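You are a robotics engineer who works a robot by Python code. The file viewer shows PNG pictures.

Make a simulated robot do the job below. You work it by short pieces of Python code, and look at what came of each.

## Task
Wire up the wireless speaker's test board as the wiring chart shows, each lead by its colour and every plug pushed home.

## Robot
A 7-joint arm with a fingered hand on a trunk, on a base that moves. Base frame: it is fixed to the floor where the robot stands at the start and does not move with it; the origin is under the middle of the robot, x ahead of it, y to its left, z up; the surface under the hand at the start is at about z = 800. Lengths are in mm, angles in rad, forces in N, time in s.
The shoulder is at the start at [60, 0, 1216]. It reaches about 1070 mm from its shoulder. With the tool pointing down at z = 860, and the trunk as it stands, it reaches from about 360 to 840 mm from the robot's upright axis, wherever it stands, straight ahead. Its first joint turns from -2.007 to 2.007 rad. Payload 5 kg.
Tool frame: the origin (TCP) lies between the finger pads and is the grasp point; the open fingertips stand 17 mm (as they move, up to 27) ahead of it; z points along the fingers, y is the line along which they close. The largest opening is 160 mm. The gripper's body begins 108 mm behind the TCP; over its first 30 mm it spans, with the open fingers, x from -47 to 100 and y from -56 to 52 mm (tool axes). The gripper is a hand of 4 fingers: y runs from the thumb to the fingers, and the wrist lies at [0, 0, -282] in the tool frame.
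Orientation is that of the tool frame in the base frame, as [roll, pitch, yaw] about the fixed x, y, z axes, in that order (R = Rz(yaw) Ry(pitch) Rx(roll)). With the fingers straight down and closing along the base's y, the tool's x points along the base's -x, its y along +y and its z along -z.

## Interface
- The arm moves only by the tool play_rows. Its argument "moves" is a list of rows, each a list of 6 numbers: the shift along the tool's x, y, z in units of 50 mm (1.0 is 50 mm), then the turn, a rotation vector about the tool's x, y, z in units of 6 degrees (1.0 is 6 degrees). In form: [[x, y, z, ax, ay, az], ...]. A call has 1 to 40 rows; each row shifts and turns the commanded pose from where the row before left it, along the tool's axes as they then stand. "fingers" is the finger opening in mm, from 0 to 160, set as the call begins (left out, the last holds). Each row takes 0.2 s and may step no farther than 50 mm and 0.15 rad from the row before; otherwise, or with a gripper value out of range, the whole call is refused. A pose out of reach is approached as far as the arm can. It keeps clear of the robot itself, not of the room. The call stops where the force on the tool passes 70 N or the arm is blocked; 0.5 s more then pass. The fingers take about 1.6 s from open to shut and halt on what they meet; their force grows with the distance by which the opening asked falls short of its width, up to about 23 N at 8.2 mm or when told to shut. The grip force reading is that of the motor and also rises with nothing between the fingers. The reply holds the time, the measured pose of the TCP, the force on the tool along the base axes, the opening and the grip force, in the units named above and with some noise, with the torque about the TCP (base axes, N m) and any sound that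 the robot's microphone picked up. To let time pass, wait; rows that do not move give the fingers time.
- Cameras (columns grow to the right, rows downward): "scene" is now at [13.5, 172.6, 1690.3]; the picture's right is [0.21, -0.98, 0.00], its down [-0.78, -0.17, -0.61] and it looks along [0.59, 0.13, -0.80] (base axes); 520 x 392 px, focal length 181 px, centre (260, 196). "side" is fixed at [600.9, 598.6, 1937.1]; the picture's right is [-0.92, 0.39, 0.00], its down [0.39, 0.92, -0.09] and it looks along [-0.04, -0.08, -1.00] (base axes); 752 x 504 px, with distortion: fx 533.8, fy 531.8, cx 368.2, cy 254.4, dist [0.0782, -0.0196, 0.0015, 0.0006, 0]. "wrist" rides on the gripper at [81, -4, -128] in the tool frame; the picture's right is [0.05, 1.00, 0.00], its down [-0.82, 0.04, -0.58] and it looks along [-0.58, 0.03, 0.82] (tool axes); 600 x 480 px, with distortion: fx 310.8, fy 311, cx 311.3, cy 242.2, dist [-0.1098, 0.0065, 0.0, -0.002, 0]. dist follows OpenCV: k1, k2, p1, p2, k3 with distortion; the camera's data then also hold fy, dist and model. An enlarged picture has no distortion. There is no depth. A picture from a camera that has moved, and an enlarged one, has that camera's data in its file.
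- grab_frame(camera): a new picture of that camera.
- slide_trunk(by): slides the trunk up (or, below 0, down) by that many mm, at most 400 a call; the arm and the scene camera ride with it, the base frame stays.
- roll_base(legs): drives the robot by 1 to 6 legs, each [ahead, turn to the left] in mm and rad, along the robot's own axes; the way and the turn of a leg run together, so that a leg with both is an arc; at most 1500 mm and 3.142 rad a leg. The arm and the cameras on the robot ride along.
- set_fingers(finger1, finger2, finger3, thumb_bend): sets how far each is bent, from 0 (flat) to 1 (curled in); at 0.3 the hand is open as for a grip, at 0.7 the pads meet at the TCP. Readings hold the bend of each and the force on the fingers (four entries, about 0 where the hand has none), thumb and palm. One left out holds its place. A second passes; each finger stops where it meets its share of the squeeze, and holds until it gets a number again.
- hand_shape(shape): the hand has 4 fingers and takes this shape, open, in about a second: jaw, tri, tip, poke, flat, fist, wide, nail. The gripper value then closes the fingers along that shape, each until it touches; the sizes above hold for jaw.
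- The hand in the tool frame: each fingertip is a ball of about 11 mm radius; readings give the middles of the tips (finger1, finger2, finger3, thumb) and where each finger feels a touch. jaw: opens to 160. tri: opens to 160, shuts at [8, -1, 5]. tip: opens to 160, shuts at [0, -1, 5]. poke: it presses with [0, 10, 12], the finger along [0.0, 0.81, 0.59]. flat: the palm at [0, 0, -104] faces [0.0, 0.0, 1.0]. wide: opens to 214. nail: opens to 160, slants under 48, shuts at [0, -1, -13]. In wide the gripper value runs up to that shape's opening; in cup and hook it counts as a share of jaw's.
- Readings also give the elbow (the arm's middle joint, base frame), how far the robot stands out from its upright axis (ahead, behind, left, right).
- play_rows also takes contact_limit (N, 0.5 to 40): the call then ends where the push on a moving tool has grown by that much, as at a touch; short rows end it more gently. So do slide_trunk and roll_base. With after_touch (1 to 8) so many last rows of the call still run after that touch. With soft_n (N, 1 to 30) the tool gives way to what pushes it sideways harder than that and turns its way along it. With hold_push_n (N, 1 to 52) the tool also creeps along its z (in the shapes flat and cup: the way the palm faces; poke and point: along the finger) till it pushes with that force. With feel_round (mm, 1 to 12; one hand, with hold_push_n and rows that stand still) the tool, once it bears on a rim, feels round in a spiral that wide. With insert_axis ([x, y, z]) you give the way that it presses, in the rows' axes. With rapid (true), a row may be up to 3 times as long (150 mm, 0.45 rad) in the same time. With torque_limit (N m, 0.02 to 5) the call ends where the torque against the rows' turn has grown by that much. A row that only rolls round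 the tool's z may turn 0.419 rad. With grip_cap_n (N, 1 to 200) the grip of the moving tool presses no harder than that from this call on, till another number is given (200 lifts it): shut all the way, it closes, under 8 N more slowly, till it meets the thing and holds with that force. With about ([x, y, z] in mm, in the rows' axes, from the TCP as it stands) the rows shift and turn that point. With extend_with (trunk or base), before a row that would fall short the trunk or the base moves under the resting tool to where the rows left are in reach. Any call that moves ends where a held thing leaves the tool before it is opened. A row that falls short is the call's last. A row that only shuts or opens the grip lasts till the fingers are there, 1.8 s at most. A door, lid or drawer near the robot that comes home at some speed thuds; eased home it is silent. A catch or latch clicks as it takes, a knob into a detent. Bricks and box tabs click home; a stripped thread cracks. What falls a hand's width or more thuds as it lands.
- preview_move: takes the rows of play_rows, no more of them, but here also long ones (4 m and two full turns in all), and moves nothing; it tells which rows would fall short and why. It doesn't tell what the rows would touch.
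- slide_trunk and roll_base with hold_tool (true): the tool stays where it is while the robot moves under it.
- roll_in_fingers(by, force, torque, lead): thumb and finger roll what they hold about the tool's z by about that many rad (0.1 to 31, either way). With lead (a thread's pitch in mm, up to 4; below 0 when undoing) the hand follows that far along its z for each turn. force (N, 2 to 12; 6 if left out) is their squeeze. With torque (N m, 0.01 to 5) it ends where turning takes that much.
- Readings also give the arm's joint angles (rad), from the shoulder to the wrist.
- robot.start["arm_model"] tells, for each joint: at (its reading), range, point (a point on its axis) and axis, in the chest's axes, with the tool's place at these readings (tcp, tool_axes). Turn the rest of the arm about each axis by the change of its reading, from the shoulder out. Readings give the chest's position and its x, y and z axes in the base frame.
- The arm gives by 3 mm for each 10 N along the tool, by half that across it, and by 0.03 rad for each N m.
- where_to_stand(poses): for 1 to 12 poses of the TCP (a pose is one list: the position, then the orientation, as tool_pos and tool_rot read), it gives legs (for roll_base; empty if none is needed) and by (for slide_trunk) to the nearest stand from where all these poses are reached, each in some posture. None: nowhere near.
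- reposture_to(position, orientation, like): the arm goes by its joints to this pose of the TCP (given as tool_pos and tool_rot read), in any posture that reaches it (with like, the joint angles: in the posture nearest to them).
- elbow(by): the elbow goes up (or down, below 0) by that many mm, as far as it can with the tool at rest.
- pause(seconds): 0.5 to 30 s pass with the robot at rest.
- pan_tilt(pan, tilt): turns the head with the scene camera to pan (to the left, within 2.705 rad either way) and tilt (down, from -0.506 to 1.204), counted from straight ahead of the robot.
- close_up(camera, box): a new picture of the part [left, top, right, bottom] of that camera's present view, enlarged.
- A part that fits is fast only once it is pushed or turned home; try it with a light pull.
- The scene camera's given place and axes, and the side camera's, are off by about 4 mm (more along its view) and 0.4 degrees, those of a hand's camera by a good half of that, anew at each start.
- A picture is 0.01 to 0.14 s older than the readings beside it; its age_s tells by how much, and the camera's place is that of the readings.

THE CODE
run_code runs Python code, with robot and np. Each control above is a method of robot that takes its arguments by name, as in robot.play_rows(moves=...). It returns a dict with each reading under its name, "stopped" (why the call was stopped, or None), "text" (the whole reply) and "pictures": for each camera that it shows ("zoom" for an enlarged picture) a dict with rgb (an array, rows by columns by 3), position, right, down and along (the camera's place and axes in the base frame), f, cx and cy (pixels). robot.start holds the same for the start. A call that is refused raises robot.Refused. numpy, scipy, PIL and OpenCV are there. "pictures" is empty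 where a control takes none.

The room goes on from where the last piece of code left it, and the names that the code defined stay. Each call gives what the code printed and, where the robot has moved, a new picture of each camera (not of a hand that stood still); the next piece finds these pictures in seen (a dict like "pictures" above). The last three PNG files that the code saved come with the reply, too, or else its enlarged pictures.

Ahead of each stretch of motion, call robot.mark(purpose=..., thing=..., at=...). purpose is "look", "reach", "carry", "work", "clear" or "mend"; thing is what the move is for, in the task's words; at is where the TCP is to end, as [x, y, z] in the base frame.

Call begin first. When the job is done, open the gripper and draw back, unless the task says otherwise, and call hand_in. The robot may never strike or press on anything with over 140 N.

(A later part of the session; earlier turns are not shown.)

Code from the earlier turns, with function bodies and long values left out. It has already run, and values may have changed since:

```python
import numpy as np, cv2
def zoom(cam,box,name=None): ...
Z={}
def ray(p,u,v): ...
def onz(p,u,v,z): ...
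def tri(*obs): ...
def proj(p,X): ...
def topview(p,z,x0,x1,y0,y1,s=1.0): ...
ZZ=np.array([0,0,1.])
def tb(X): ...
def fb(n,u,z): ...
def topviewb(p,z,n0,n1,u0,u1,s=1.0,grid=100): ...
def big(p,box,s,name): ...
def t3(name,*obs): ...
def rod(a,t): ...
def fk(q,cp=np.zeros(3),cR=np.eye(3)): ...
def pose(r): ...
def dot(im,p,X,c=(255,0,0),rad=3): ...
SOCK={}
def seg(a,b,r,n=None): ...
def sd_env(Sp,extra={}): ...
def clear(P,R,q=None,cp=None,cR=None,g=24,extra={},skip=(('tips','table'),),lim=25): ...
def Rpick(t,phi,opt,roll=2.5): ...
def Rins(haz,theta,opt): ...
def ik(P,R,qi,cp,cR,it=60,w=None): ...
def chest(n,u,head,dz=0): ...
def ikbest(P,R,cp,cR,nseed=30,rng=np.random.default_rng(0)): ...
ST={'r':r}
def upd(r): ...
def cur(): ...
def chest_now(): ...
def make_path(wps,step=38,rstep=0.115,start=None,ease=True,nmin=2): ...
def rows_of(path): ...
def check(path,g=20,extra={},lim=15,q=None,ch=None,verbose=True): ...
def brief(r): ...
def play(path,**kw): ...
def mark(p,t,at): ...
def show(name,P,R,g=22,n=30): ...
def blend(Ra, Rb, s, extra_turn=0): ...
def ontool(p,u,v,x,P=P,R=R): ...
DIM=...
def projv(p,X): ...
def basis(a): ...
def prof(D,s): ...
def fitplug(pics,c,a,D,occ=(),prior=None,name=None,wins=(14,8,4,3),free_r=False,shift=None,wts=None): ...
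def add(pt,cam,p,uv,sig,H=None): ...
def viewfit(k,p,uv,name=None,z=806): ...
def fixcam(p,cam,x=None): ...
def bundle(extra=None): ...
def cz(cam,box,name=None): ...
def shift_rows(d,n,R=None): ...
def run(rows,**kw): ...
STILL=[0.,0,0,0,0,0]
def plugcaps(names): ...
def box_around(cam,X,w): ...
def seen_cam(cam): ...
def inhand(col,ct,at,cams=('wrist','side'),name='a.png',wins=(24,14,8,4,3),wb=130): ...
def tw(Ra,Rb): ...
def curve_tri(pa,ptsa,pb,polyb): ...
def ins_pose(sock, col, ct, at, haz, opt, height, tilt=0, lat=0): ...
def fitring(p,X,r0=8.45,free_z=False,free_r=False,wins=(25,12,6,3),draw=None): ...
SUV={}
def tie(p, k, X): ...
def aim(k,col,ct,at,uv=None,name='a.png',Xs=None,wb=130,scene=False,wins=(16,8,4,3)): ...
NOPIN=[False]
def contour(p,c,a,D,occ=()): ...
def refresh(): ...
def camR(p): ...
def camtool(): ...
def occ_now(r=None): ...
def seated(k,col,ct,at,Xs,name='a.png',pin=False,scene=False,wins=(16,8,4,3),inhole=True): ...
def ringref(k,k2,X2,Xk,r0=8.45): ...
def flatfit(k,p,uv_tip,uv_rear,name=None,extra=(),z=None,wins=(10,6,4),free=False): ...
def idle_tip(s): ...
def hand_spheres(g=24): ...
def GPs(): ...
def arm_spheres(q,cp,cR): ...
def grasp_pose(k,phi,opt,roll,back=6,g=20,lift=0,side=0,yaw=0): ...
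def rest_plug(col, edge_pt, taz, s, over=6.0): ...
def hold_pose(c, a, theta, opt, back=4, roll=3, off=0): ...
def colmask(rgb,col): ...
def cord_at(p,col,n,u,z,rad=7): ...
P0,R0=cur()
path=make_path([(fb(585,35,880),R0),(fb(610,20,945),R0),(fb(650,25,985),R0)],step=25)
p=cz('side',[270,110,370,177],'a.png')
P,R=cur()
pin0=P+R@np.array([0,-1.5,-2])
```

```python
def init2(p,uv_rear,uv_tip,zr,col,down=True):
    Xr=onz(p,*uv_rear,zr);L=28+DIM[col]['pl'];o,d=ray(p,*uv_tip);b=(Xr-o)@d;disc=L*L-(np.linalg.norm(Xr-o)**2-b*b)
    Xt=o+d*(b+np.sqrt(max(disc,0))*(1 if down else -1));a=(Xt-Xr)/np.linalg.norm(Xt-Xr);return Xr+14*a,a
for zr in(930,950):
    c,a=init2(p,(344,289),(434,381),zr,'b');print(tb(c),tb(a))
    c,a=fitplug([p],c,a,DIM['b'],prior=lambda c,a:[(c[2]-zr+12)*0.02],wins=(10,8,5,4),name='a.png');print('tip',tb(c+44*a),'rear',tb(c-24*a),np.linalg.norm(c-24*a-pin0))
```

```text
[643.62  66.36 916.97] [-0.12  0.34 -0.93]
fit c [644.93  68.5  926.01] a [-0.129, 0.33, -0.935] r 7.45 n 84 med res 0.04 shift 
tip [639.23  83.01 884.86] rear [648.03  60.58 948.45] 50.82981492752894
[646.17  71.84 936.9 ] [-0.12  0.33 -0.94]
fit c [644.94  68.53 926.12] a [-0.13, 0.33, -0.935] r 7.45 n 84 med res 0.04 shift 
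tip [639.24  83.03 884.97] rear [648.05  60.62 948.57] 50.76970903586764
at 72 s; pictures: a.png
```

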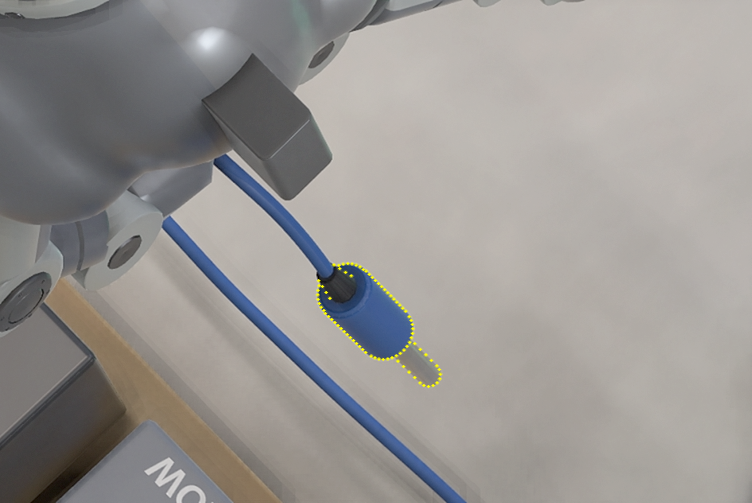

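```python
SOCK['WOOF']=onz(fixcam(Z['spk'],'side'),*SUV['WOOF'],869.8)
P0,R0=cur();R1=Rins(122,32,'M');h=fb(np.cos(np.radians(122)),np.sin(np.radians(122)),0)
P1=SOCK['WOOF']-38*h+ZZ*140
path=make_path([((P0+P1)/2+ZZ*12,blend(R0,R1,0.5)),(P1,R1)],step=22,rstep=0.08);check(path,g=0,lim=35)
pv=robot.preview_move(moves=rows_of(path))['text'];print(pv)
if pv.startswith('every'):
    mark('carry','blue lead, front plug to WOOFER IN',P1-ZZ*30)
    r=play(path);r=upd(robot.pause(seconds=1))
    p=cz('side',box_around('side',SOCK['WOOF']+ZZ*50,120),'a.png');w=cz('wrist',box_around('wrist',SOCK['WOOF']+ZZ*40,160),'b.png')
```

```text
rows 12 q end [-1.01  0.91 -0.8   1.54 -0.03  0.73  2.43] 
 near: []
every row is in reach
fingertips at the last pose, as now bent (base frame): [[688.0, 97.0, 1024.0], [714.0, 186.0, 1021.0], [647.0, 127.0, 991.0], [724.0, 201.0, 1023.0]]
t 74.4 stop None | pos [ 743.7   -77.52 1011.2 ] F [-0.71  0.38 -0.7 ] M [-0.03, -0.02, -0.01] gap 0.0 gf 15.9 [0.0, 0.0, 0.1, 0.0, 0.0, 0.1]
  tips [[30.4, 93.6, 4.3], [0.1, 7.2, -11.0], [-30.3, 95.1, 6.0], [-0.7, -10.3, -13.1]] q [-1.009, 0.904, -0.81, 1.548, -0.016, 0.733, 2.421] chest z 1215.4
   ["joints allow a turn about the tool's z of: [1.396, -6.109]"]
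  err [-1.02 -0.69  1.4 ] [ 0.24 -0.   -0.17]
at 75 s; pictures: scene, wrist, side, a.png, b.png
```

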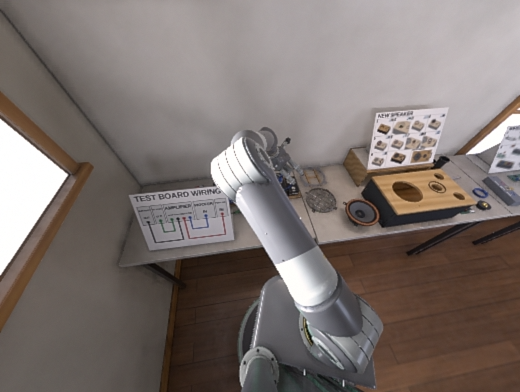

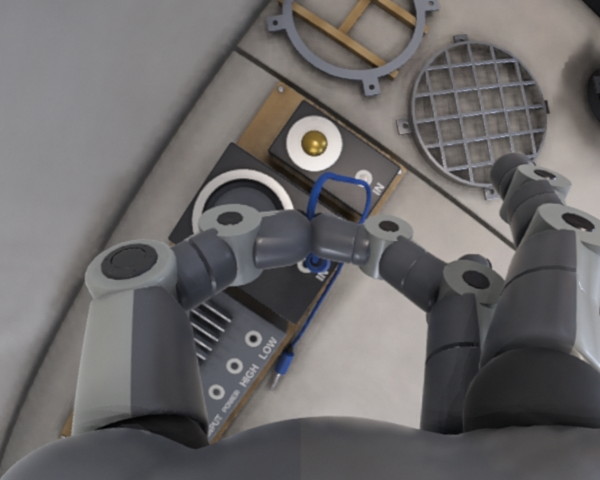

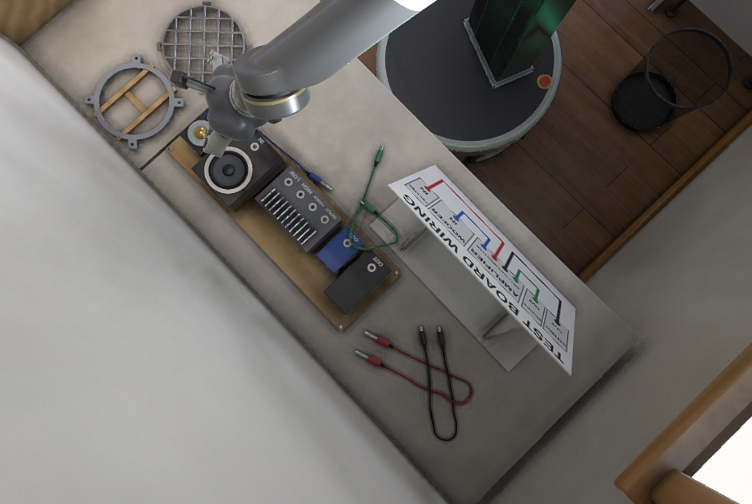

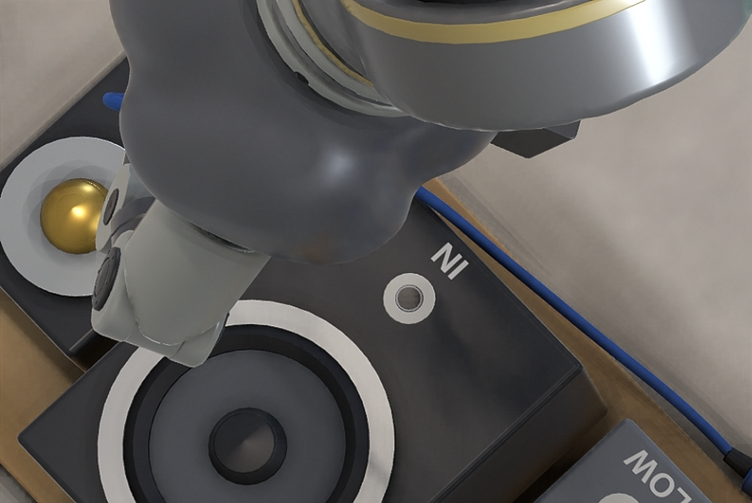

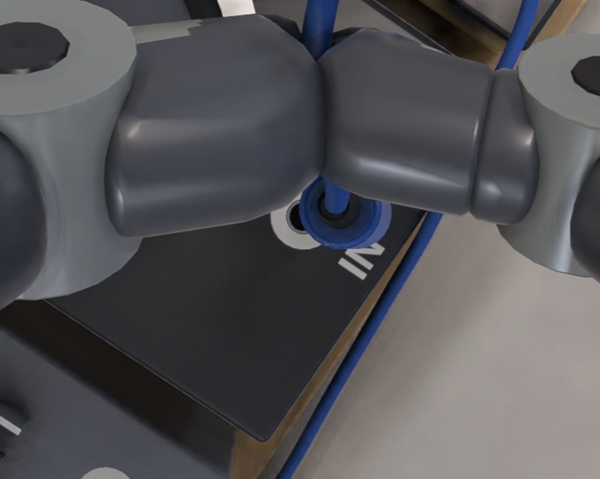

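```python
from PIL import Image
for cam in ['wrist','side','scene']:
    r=robot.grab_frame(camera=cam)
    im=r['pictures'][cam]['rgb']
    Image.fromarray(im).resize((im.shape[1]*2,im.shape[0]*2),Image.LANCZOS).save(cam+'.png')
print(DIM)
```

```text
{'g': {'r': 5.95, 'L': 28.0, 'pr': 1.75, 'pl': 14.0, 'rr0': 4.0, 'rr1': 2.8, 'rl': 10.0}, 'b': {'r': 7.45, 'L': 28.0, 'pr': 3.17, 'pl': 30.0, 'rr0': 4.0, 'rr1': 2.8, 'rl': 10.0}, 'k': {'r': 5.7, 'L': 28.0, 'pr': 2.75, 'pl': 9.5, 'rr0': 3.7, 'rr1': 2.6, 'rl': 10.0}, 'r': {'r': 7.45, 'L': 28.0, 'pr': 3.17, 'pl': 30.0, 'rr0': 4.0, 'rr1': 2.8, 'rl': 10.0}}
at 75 s; pictures: wrist.png, side.png, scene.png
```

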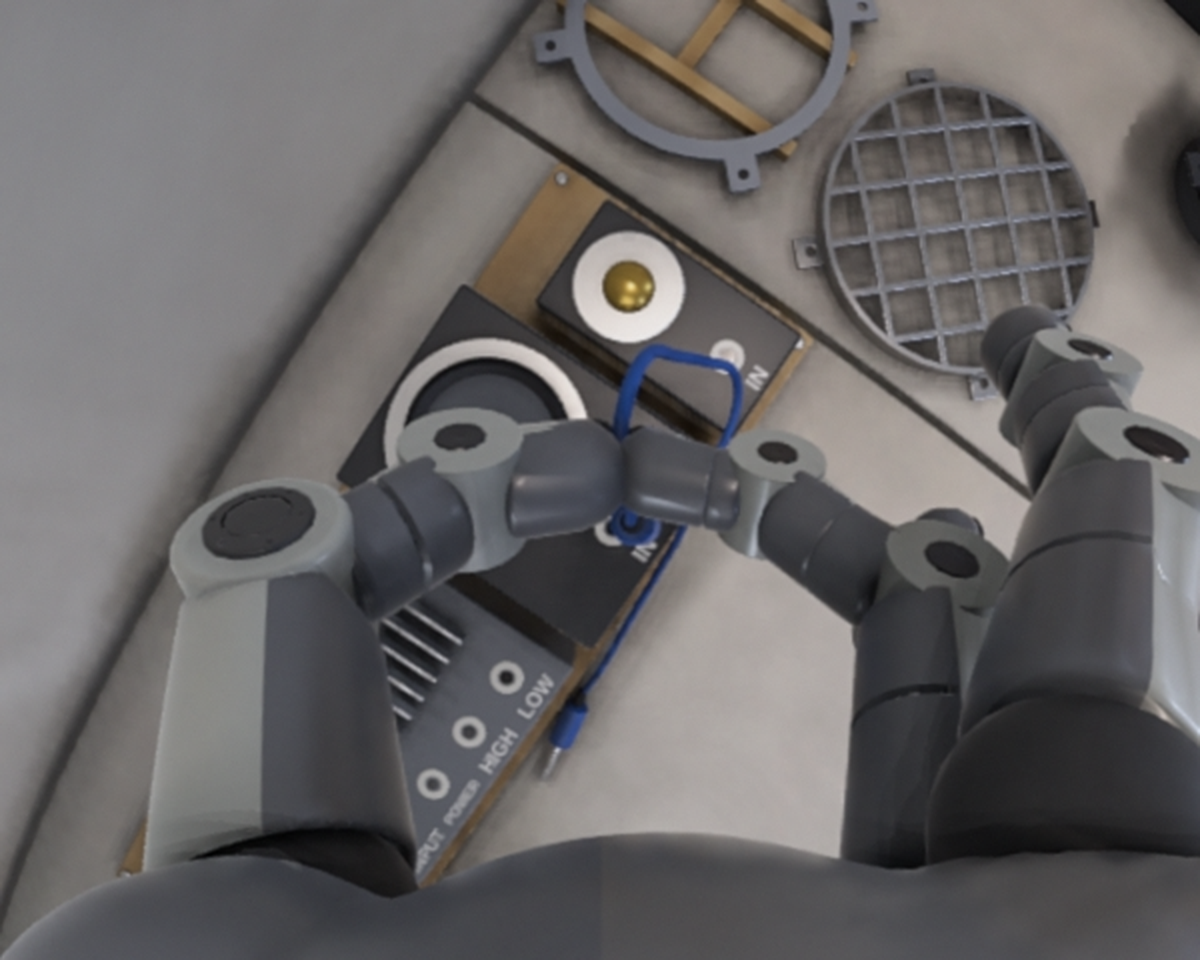

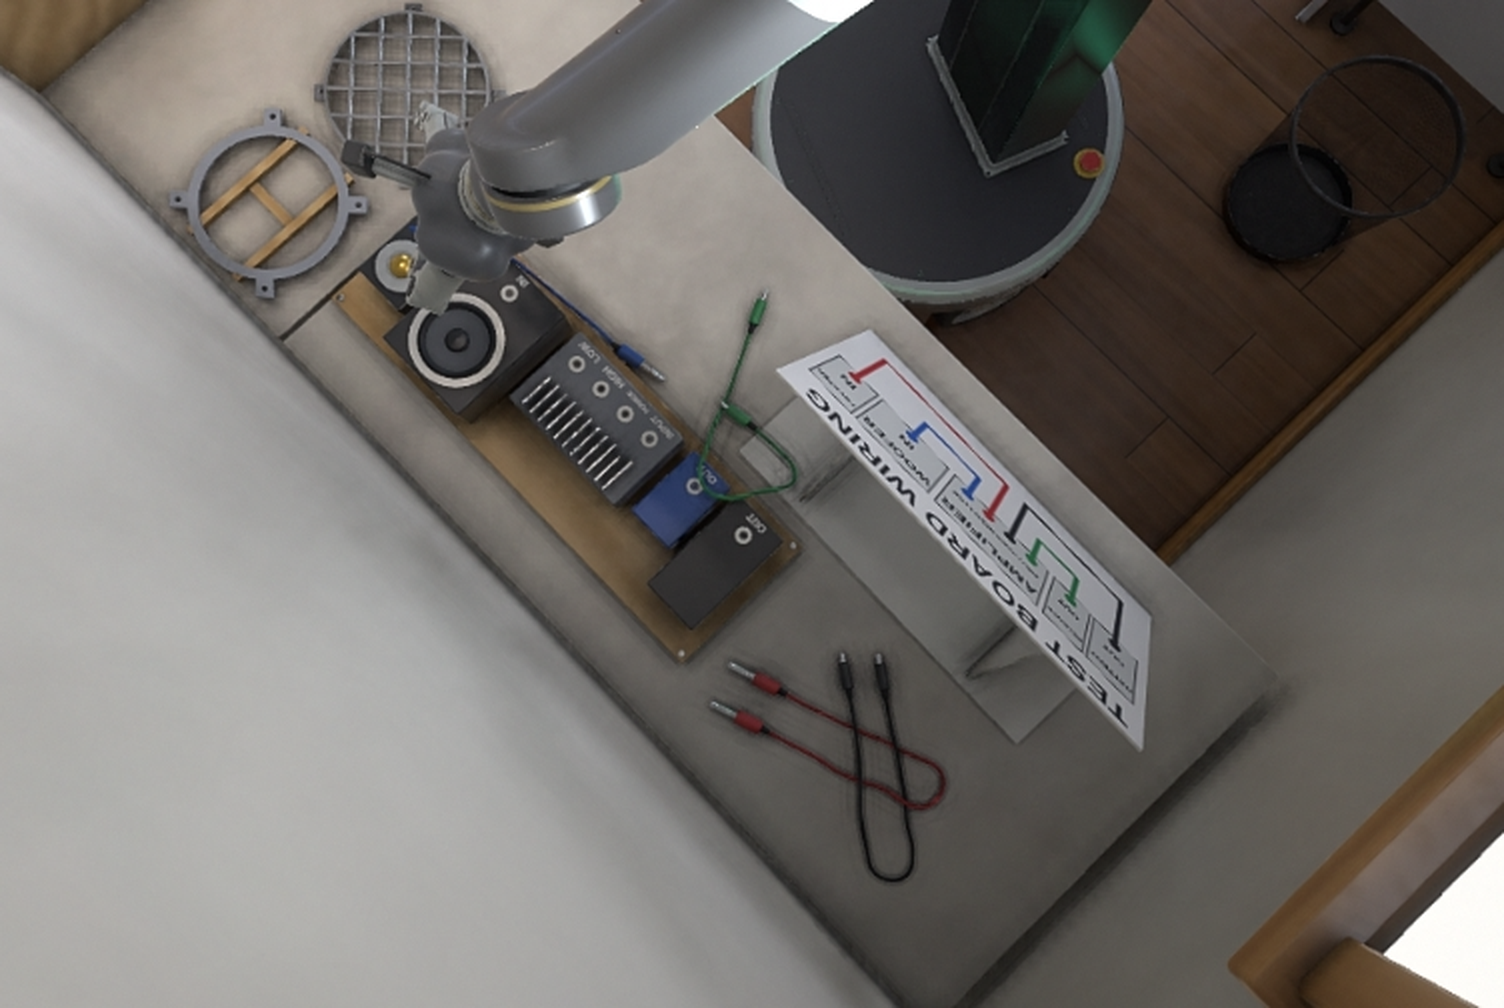

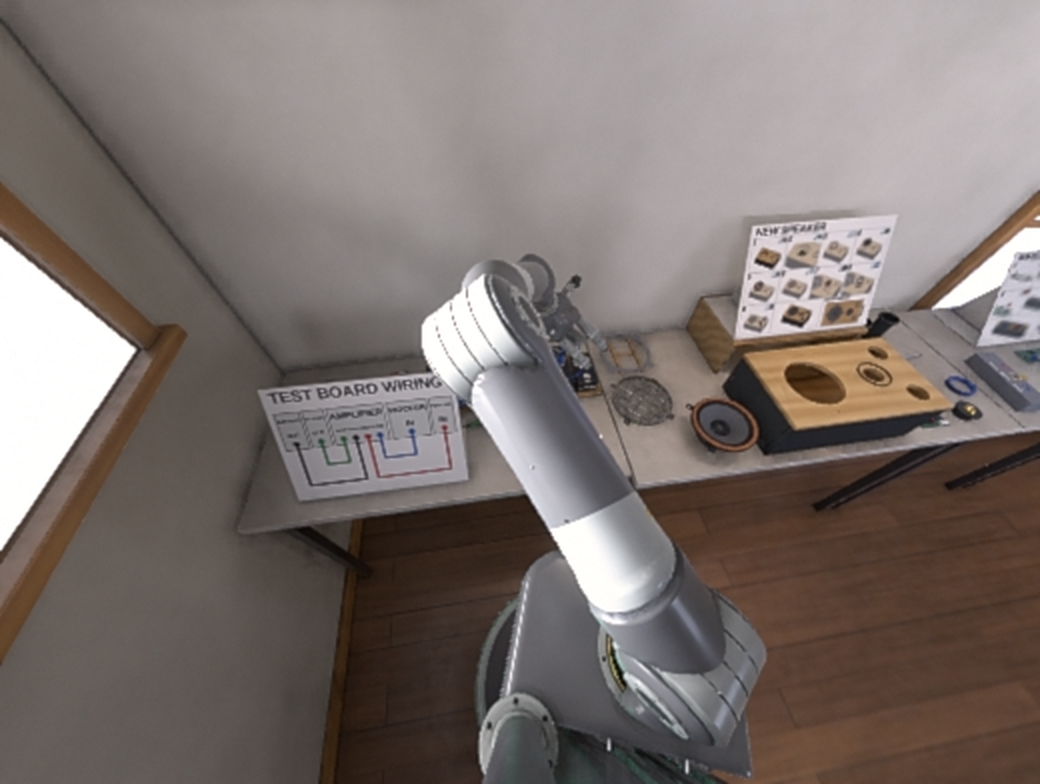

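```python
w=cz('wrist',[266,222,366,302],'w.png')
print(w['rgb'].shape,w['f'],w['cx'],w['cy'],tb(w['position']),tb(w['along']))
print(proj(w,SOCK['WOOF']),np.linalg.norm(SOCK['WOOF']-w['position']))
im=(255*(w['rgb']/255.)**0.55).astype(np.uint8)
Image.fromarray(im).resize((1200,960),Image.BICUBIC).save('w.png')
s=cz('scene',[255,160,315,205]);Image.fromarray((255*(s['rgb']/255.)**0.7).astype(np.uint8)).resize((1040,784),Image.BICUBIC).save('s.png')
```

```text
(479, 600, 3) 1849.0 270.9 120.5 [ 747.37  -76.26 1163.21] [-0.05  0.04 -1.  ]
[235.44 245.11] 295.9958753191438
at 75 s; pictures: w.png, s.png
```

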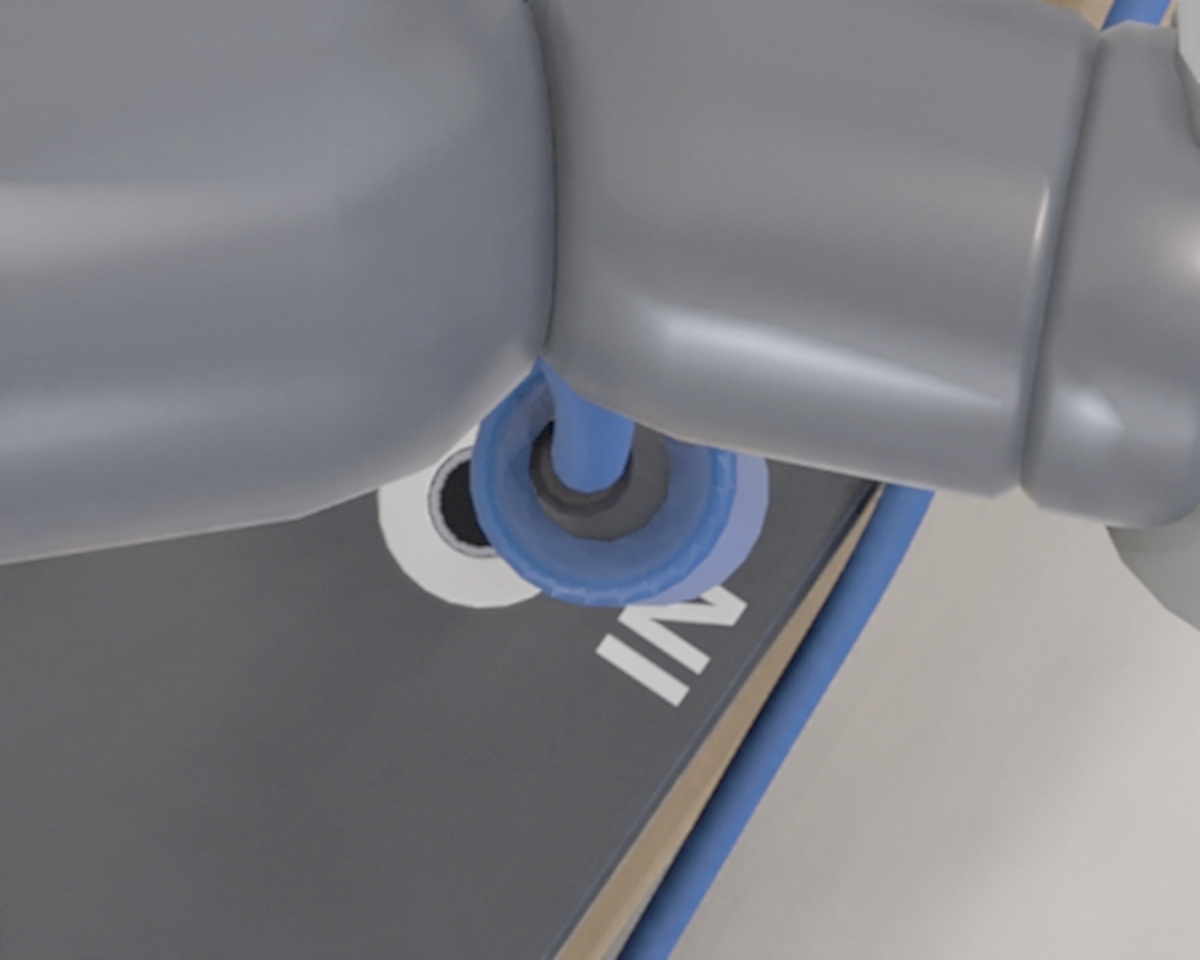

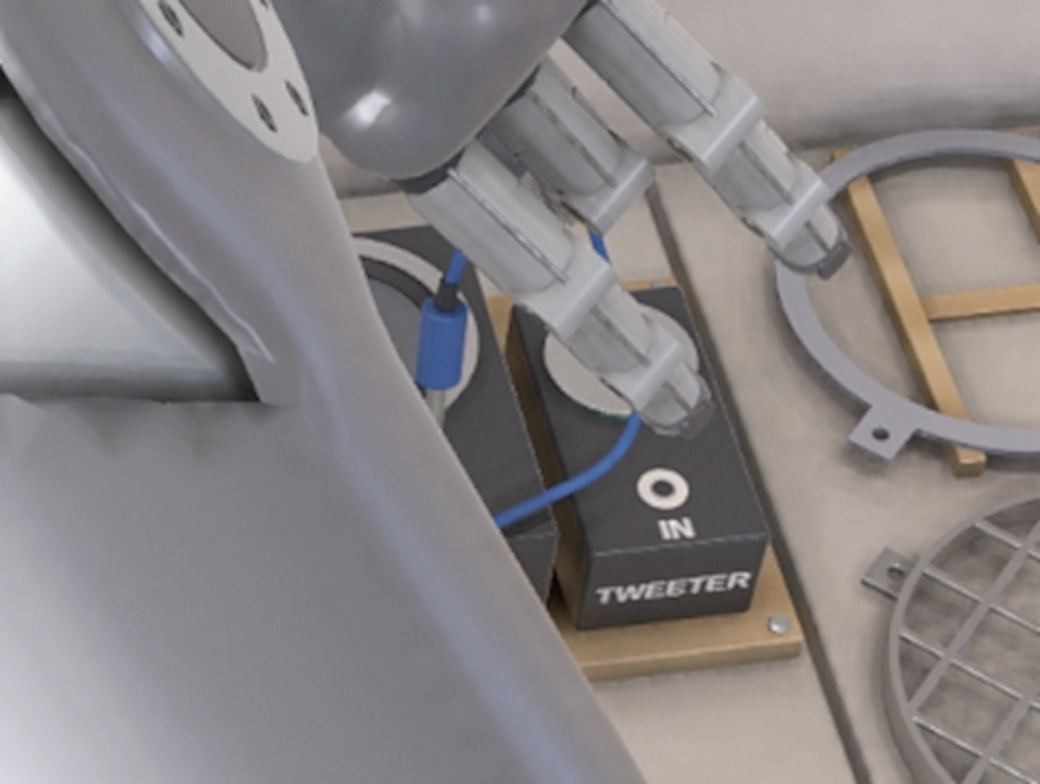

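```python
def atdist(p,u,v,d):
    o,dd=ray(p,u,v);return o+dd*d
rear=atdist(w,302,236,207.2);front=atdist(w,325.5,243.5,235)
a=(front-rear)/np.linalg.norm(front-rear);c=(front+rear)/2
print(tb(c),tb(a),tb(c+44*a))
s=cz('scene',box_around('scene',c,70))
NOPIN[0]=True
c,a=fitplug([w,s],c,a,DIM['b'],occ=occ_now(),name='a.png',wins=(10,6,4,3),shift=[0,6])
print('tip',tb(c+44*a))
im=w['rgb'].copy()
print(fitring(w,SOCK['WOOF'],draw=im));Image.fromarray(im).save('b.png')
```

```text
[722.93 -58.46 944.2 ] [-0.21  0.05 -0.98] [713.7  -56.29 901.23]
fit c [723.3  -58.69 946.18] a [-0.227, 0.038, -0.973] r 7.45 n 99 med res 0.28 shift [[4.017622843533077e-06, -8.653205355505917e-07], [-1.1782657476705372, 0.30164616583183074]]
tip [713.3  -57.02 903.36]
(array([692.65, 212.91, 869.8 ]), np.float64(8.451054517126897), 26, 0.16571483574509582)
at 75 s; pictures: a.png, b.png
```

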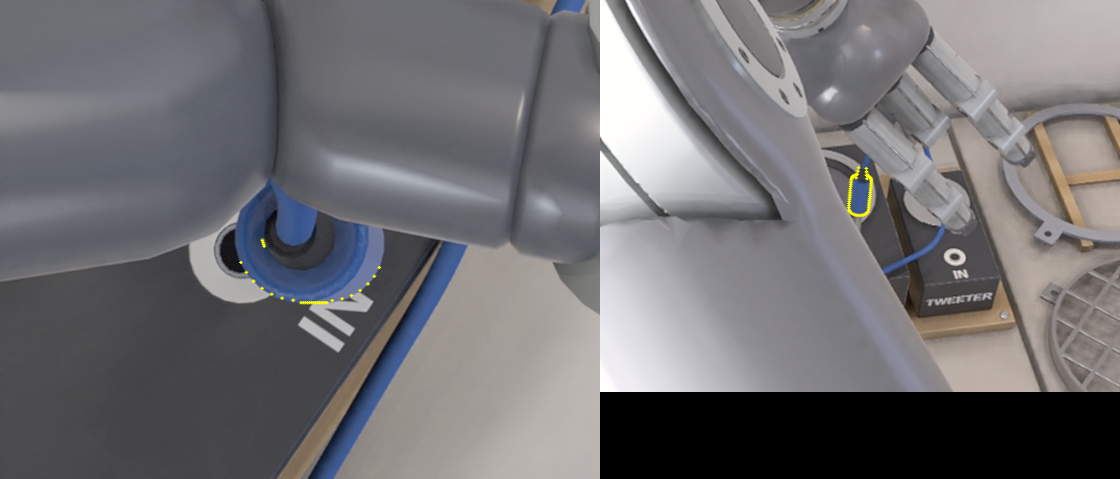

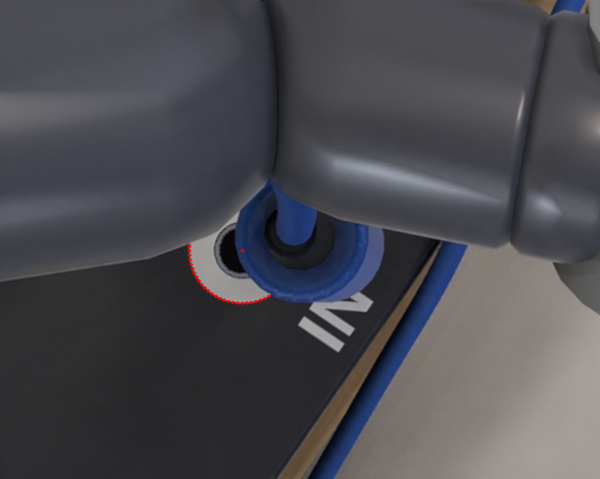

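```python
def hang(col,sock,c,a,cams=('wrist','scene'),wins=(14,8,4,3),nopin=True):
    pics=[cz(k,box_around(k,c,{'wrist':100,'scene':85,'side':120}[k])) for k in cams]
    NOPIN[0]=nopin
    c,a=fitplug(pics,c,a,DIM[col],occ=occ_now(),name='a.png',wins=wins,shift=[0 if k=='wrist' else 5 for k in cams])
    tip=c+a*(14+DIM[col]['pl'])
    Xs,rr,n,rs=fitring(pics[0],SOCK[sock])
    print('tip',tb(tip),'ring',tb(Xs),n,round(rs,2),'tip-ring',tb(tip-Xs),'tilt %.1f'%np.degrees(np.arccos(-a[2])))
    ST['pics']=pics
    Image.fromarray(np.hstack([cv2.resize((255*(p['rgb']/255.)**0.6).astype(np.uint8),(int(p['rgb'].shape[1]*640/p['rgb'].shape[0]),640),interpolation=cv2.INTER_CUBIC) for p in pics])).save('b.png')
    return c,a,tip,Xs
d=fb(10,12.4,-28.5)
P,R=cur();mark('carry','blue plug to WOOFER IN',P+d)
r=run(shift_rows(d*0.15,1)+shift_rows(d*0.7,3)+shift_rows(d*0.15,2)+[[0]*6]*3)
c=c+d
c,a,tip,Xs=hang('b','WOOF',c,a)
```

```text
t 77.3 stop None | pos [753.32 -65.   982.2 ] F [-0.55 -0.33 -0.9 ] M [0.02, 0.01, -0.05] gap 0.0 gf 16.0 [0.1, 0.0, 0.0, 0.0, 0.0, 0.1]
  tips [[30.4, 93.6, 4.3], [0.1, 7.2, -11.0], [-30.3, 95.1, 6.0], [-0.7, -10.3, -13.1]] q [-0.993, 0.965, -0.777, 1.504, -0.012, 0.717, 2.466] chest z 1216.3
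   ['mean force: [0.19, -0.4, -0.33]', "joints allow a turn about the tool's z of: [1.396, -6.109]"]
fit c [734.43 -45.5  915.8 ] a [-0.327, 0.069, -0.943] r 7.45 n 89 med res 0.22 shift [[-7.298988200174706e-07, 2.352004009609033e-06], [1.8019462621587377, 0.531573782817918]]
tip [720.05 -42.46 874.33] ring [722.97 -44.48 869.8 ] 13 0.13 tip-ring [-2.92  2.02  4.53] tilt 19.5
at 77 s; pictures: scene, wrist, side, a.png, b.png
```

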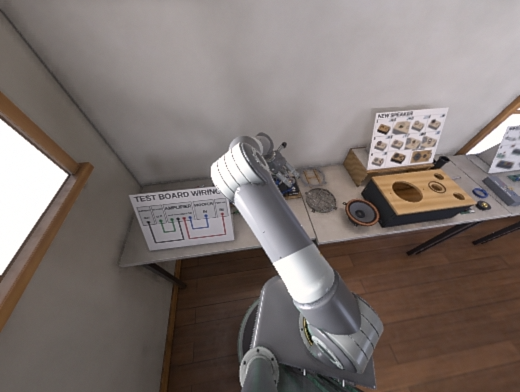

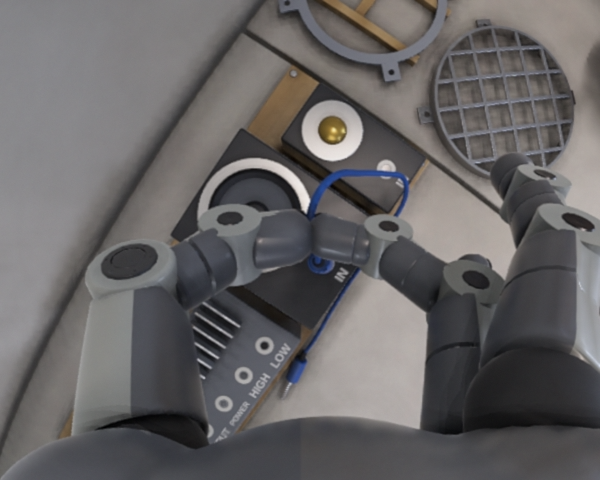

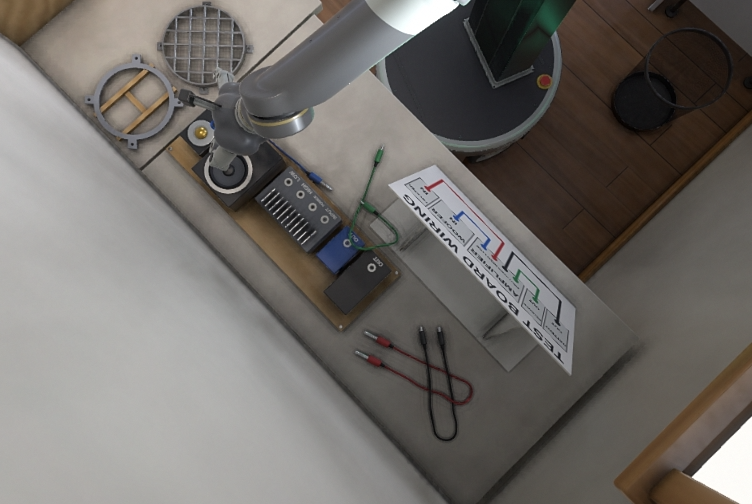

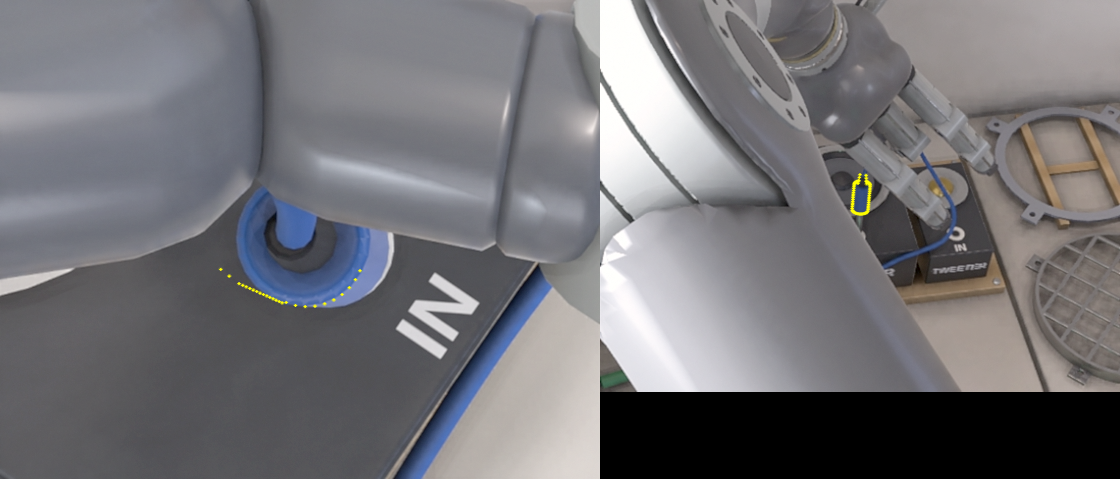

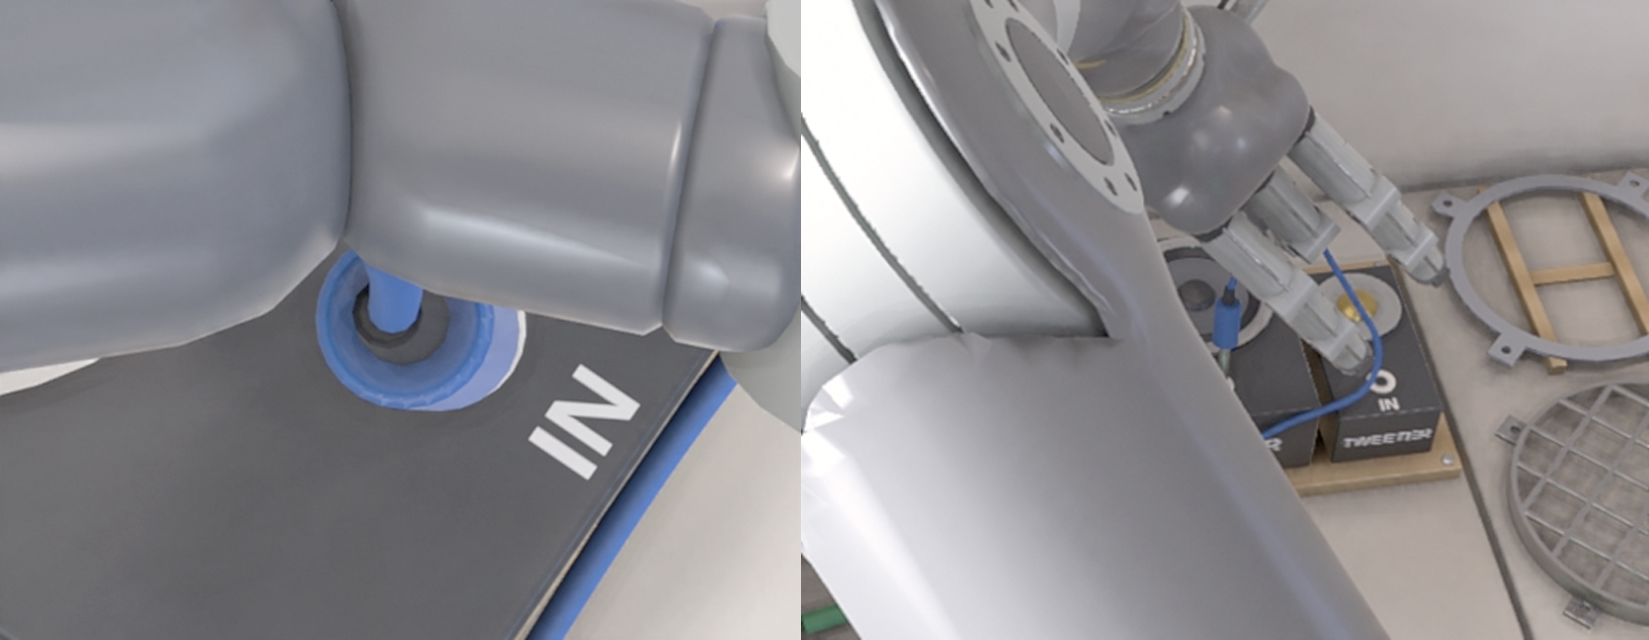

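```python
w,s=ST['pics']
def occ_px(p,pts,d=140):
    o=[]
    for u,v,rp in pts: o.append((atdist(p,u,v,d),rp*d/p['f']-0.6))
    return o
pts=[(150,90,135),(100,100,150),(200,110,85),(330,110,100),(390,125,105),(450,135,105),(290,140,50)]
c0=(atdist(w,303,239.5,207)+atdist(w,329,249,235))/2;a0=atdist(w,329,249,235)-atdist(w,303,239.5,207)
c,a=fitplug([w,s],c0,a0,DIM['b'],occ=occ_px(w,pts),name='a.png',wins=(6,4,3),shift=[0,5])
im=w['rgb'].copy();Xs,rr,n,rs=fitring(w,onz(w,335,238,869.8),wins=(4,3),draw=im);Image.fromarray(im).save('b.png')
print(tb(Xs),n,rs,'tip-ring',tb(c+44*a-Xs),'ball',tb(c+40.8*a-Xs))
```

```text
fit c [731.4  -47.08 919.15] a [-0.248, 0.034, -0.968] r 7.45 n 113 med res 0.19 shift [[1.037832821678277e-06, 1.7164944617089213e-07], [-0.7256196918472647, 1.0687435338192193]]
[722.97 -44.47 869.8 ] 13 0.1843670108698494 tip-ring [-2.47 -1.13  6.75] ball [-1.68 -1.24  9.84]
at 77 s; pictures: a.png, b.png
```

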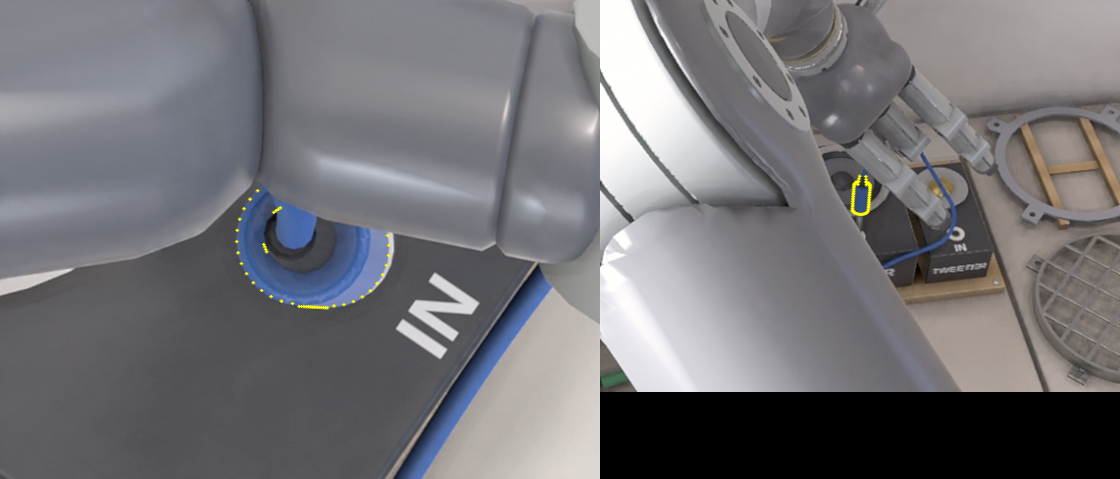

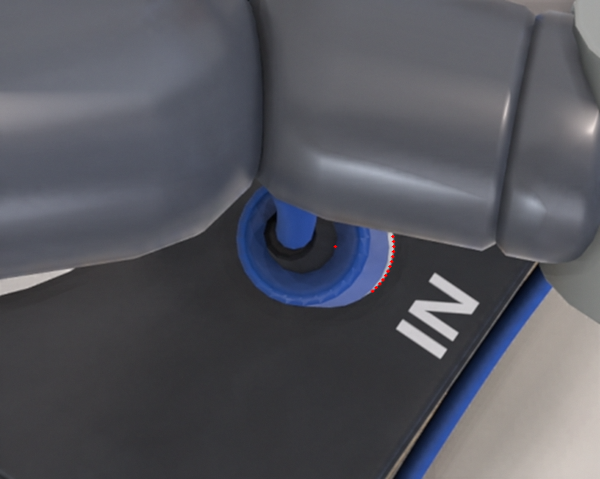

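```python
d1=fb(1.7,1.2,-3);d2=fb(0,0,-9.5)
P,R=cur();mark('carry','blue plug into WOOFER IN',P+d1+d2)
r=run(shift_rows(d1,2)+shift_rows(d2,4)+[[0]*6]*2)
def hang2(c,a,sock='WOOF',col='b',pts=pts,wins=(12,6,4,3)):
    w=cz('wrist',[266,222,366,302]);s=cz('scene',box_around('scene',c,85))
    c,a=fitplug([w,s],c,a,DIM[col],occ=occ_px(w,pts),name='a.png',wins=wins,shift=[0,3])
    ST['pics']=[w,s]
    Image.fromarray(np.hstack([cv2.resize((255*(p['rgb']/255.)**0.6).astype(np.uint8),(int(p['rgb'].shape[1]*640/p['rgb'].shape[0]),640),interpolation=cv2.INTER_CUBIC) for p in (w,s)])).save('b.png')
    print('tip-ring',tb(c+44*a-Xs),'ball',tb(c+40.8*a-Xs),'tilt %.1f'%np.degrees(np.arccos(-a[2])))
    return c,a
c,a=hang2(c+d1+d2,a)
```

```text
t 79.1 stop None | pos [754.55 -63.44 971.1 ] F [0.46 0.36 0.2 ] M [0.01, -0.03, 0.01] gap 0.0 gf 16.5 [0.1, 0.0, 0.0, 0.1, 0.0, 0.1]
  tips [[30.4, 93.6, 4.3], [0.1, 7.2, -11.0], [-30.3, 95.1, 6.0], [-0.7, -10.3, -13.1]] q [-0.99, 0.986, -0.77, 1.499, 0.0, 0.702, 2.478] chest z 1216.3
   ['mean force: [0.23, 0.02, 0.06]', "joints allow a turn about the tool's z of: [1.396, -6.109]"]
fit c [733.21 -45.86 903.25] a [-0.275, 0.01, -0.962] r 7.45 n 97 med res 0.28 shift [[3.9785985232379664e-06, -2.8156533032864423e-07], [-1.1994159669317008, -0.9362669389182706]]
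tip-ring [-1.85 -0.94 -8.85] ball [-0.97 -0.98 -5.78] tilt 15.9
at 79 s; pictures: scene, wrist, side, a.png, b.png
```

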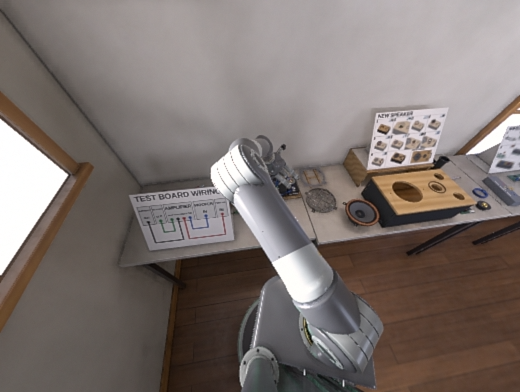

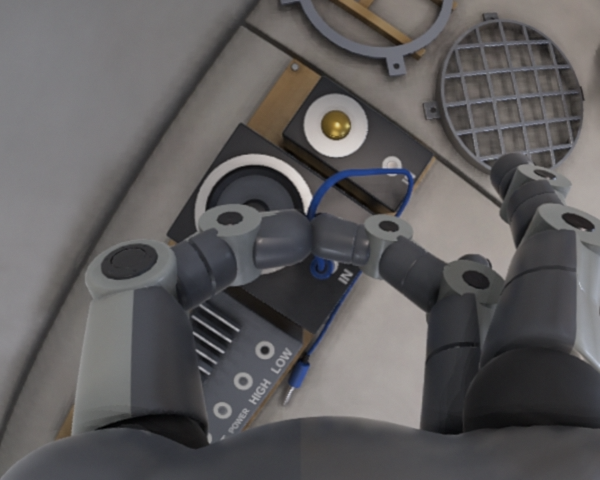

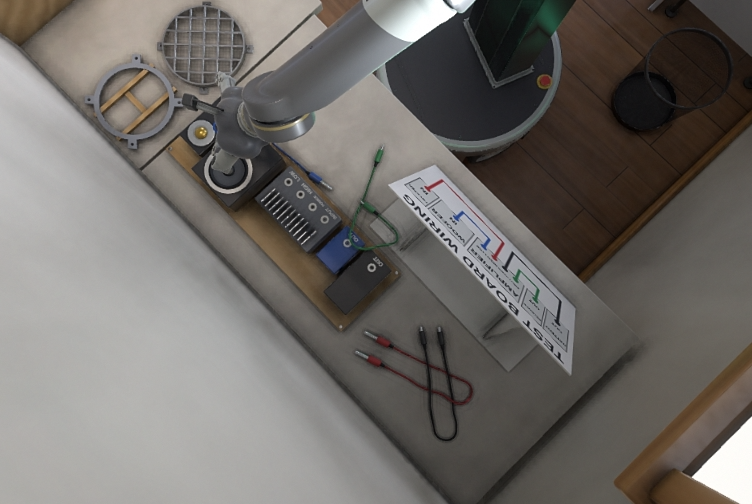

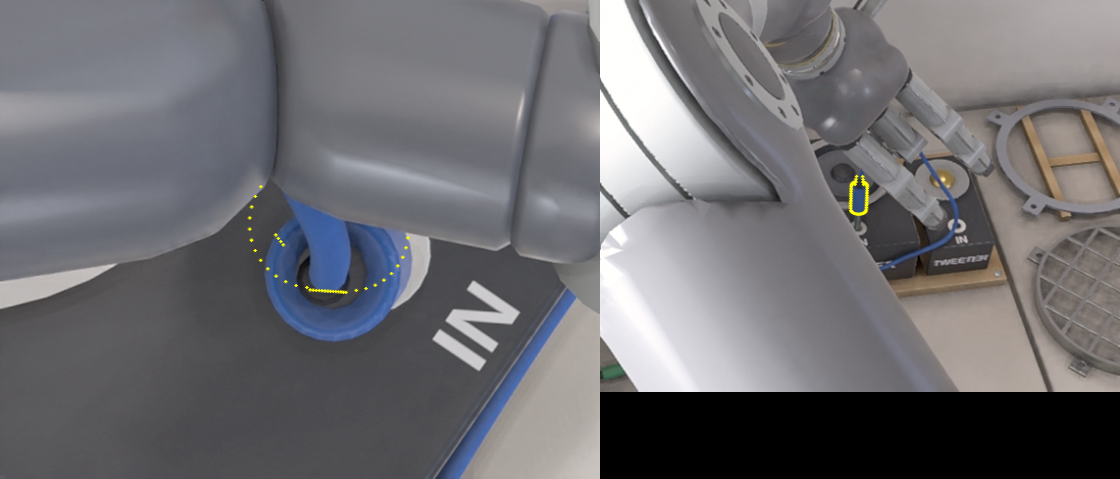

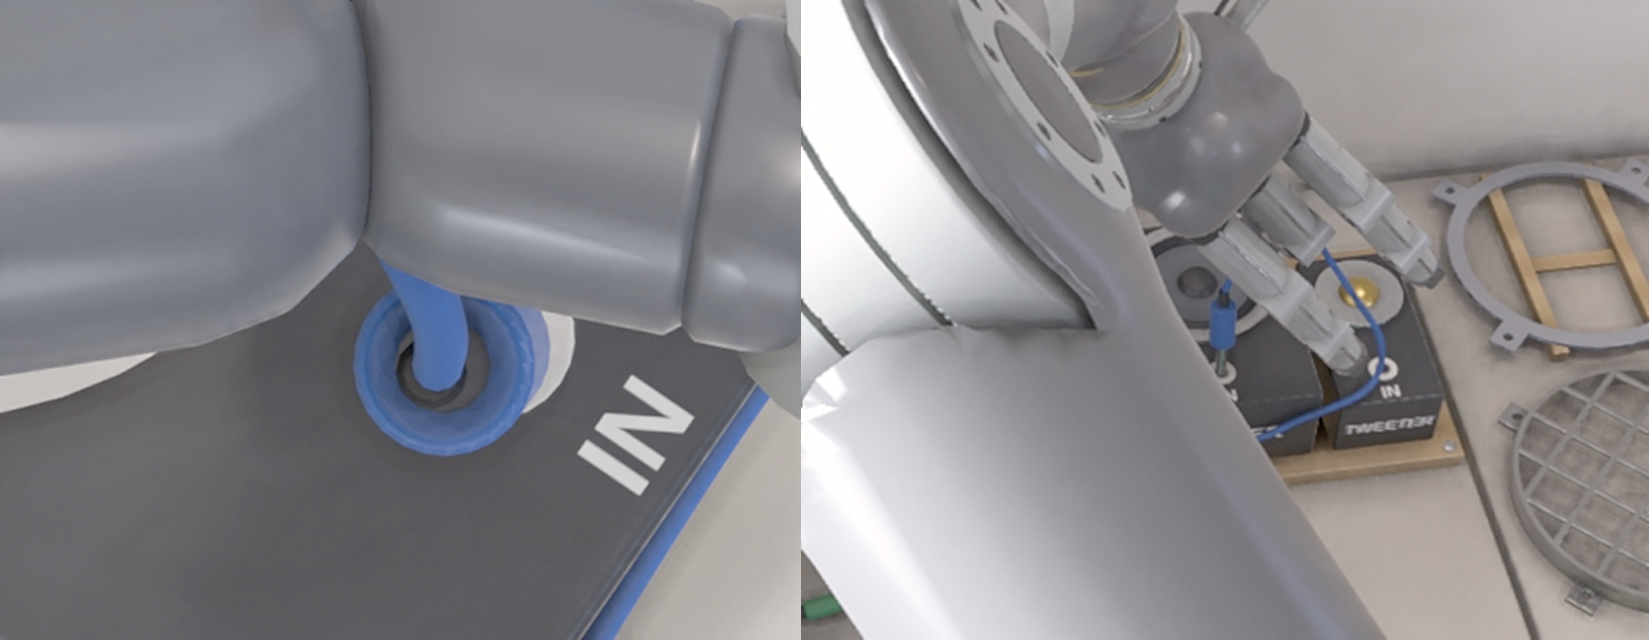

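```python
w,s=ST['pics']
pts=[(160,90,135),(110,100,150),(210,110,85),(345,110,100),(405,125,105),(465,135,105),(305,140,50)]
def refit(ur,vr,uf,vf,dr=205,pts=pts):
    w,s=ST['pics'];A=atdist(w,ur,vr,dr);B=atdist(w,uf,vf,dr+28)
    c,a=fitplug([w,s],(A+B)/2,B-A,DIM['b'],occ=occ_px(w,pts),name='a.png',wins=(8,6,4,3),shift=[0,3])
    return c,a
c,a=refit(332,274,352,252)
im=w['rgb'].copy();Xs2,rr,n,rs=fitring(w,Xs,wins=(8,4,3),draw=im);Image.fromarray(im).save('b.png')
print(tb(Xs2),n,rs,'tip-ring',tb(c+44*a-Xs2),'ball',tb(c+40.8*a-Xs2))
```

```text
fit c [730.68 -43.44 910.21] a [-0.165, -0.019, -0.986] r 7.45 n 119 med res 0.19 shift [[-2.2845138203250338e-07, -1.7577832663565212e-06], [0.0022294604257228467, 1.9614005947773225]]
[723.33 -43.5  869.8 ] 17 0.2311718306791843 tip-ring [ 0.07 -0.76 -2.98] ball [ 0.6  -0.7   0.18]
at 79 s; pictures: a.png, b.png
```

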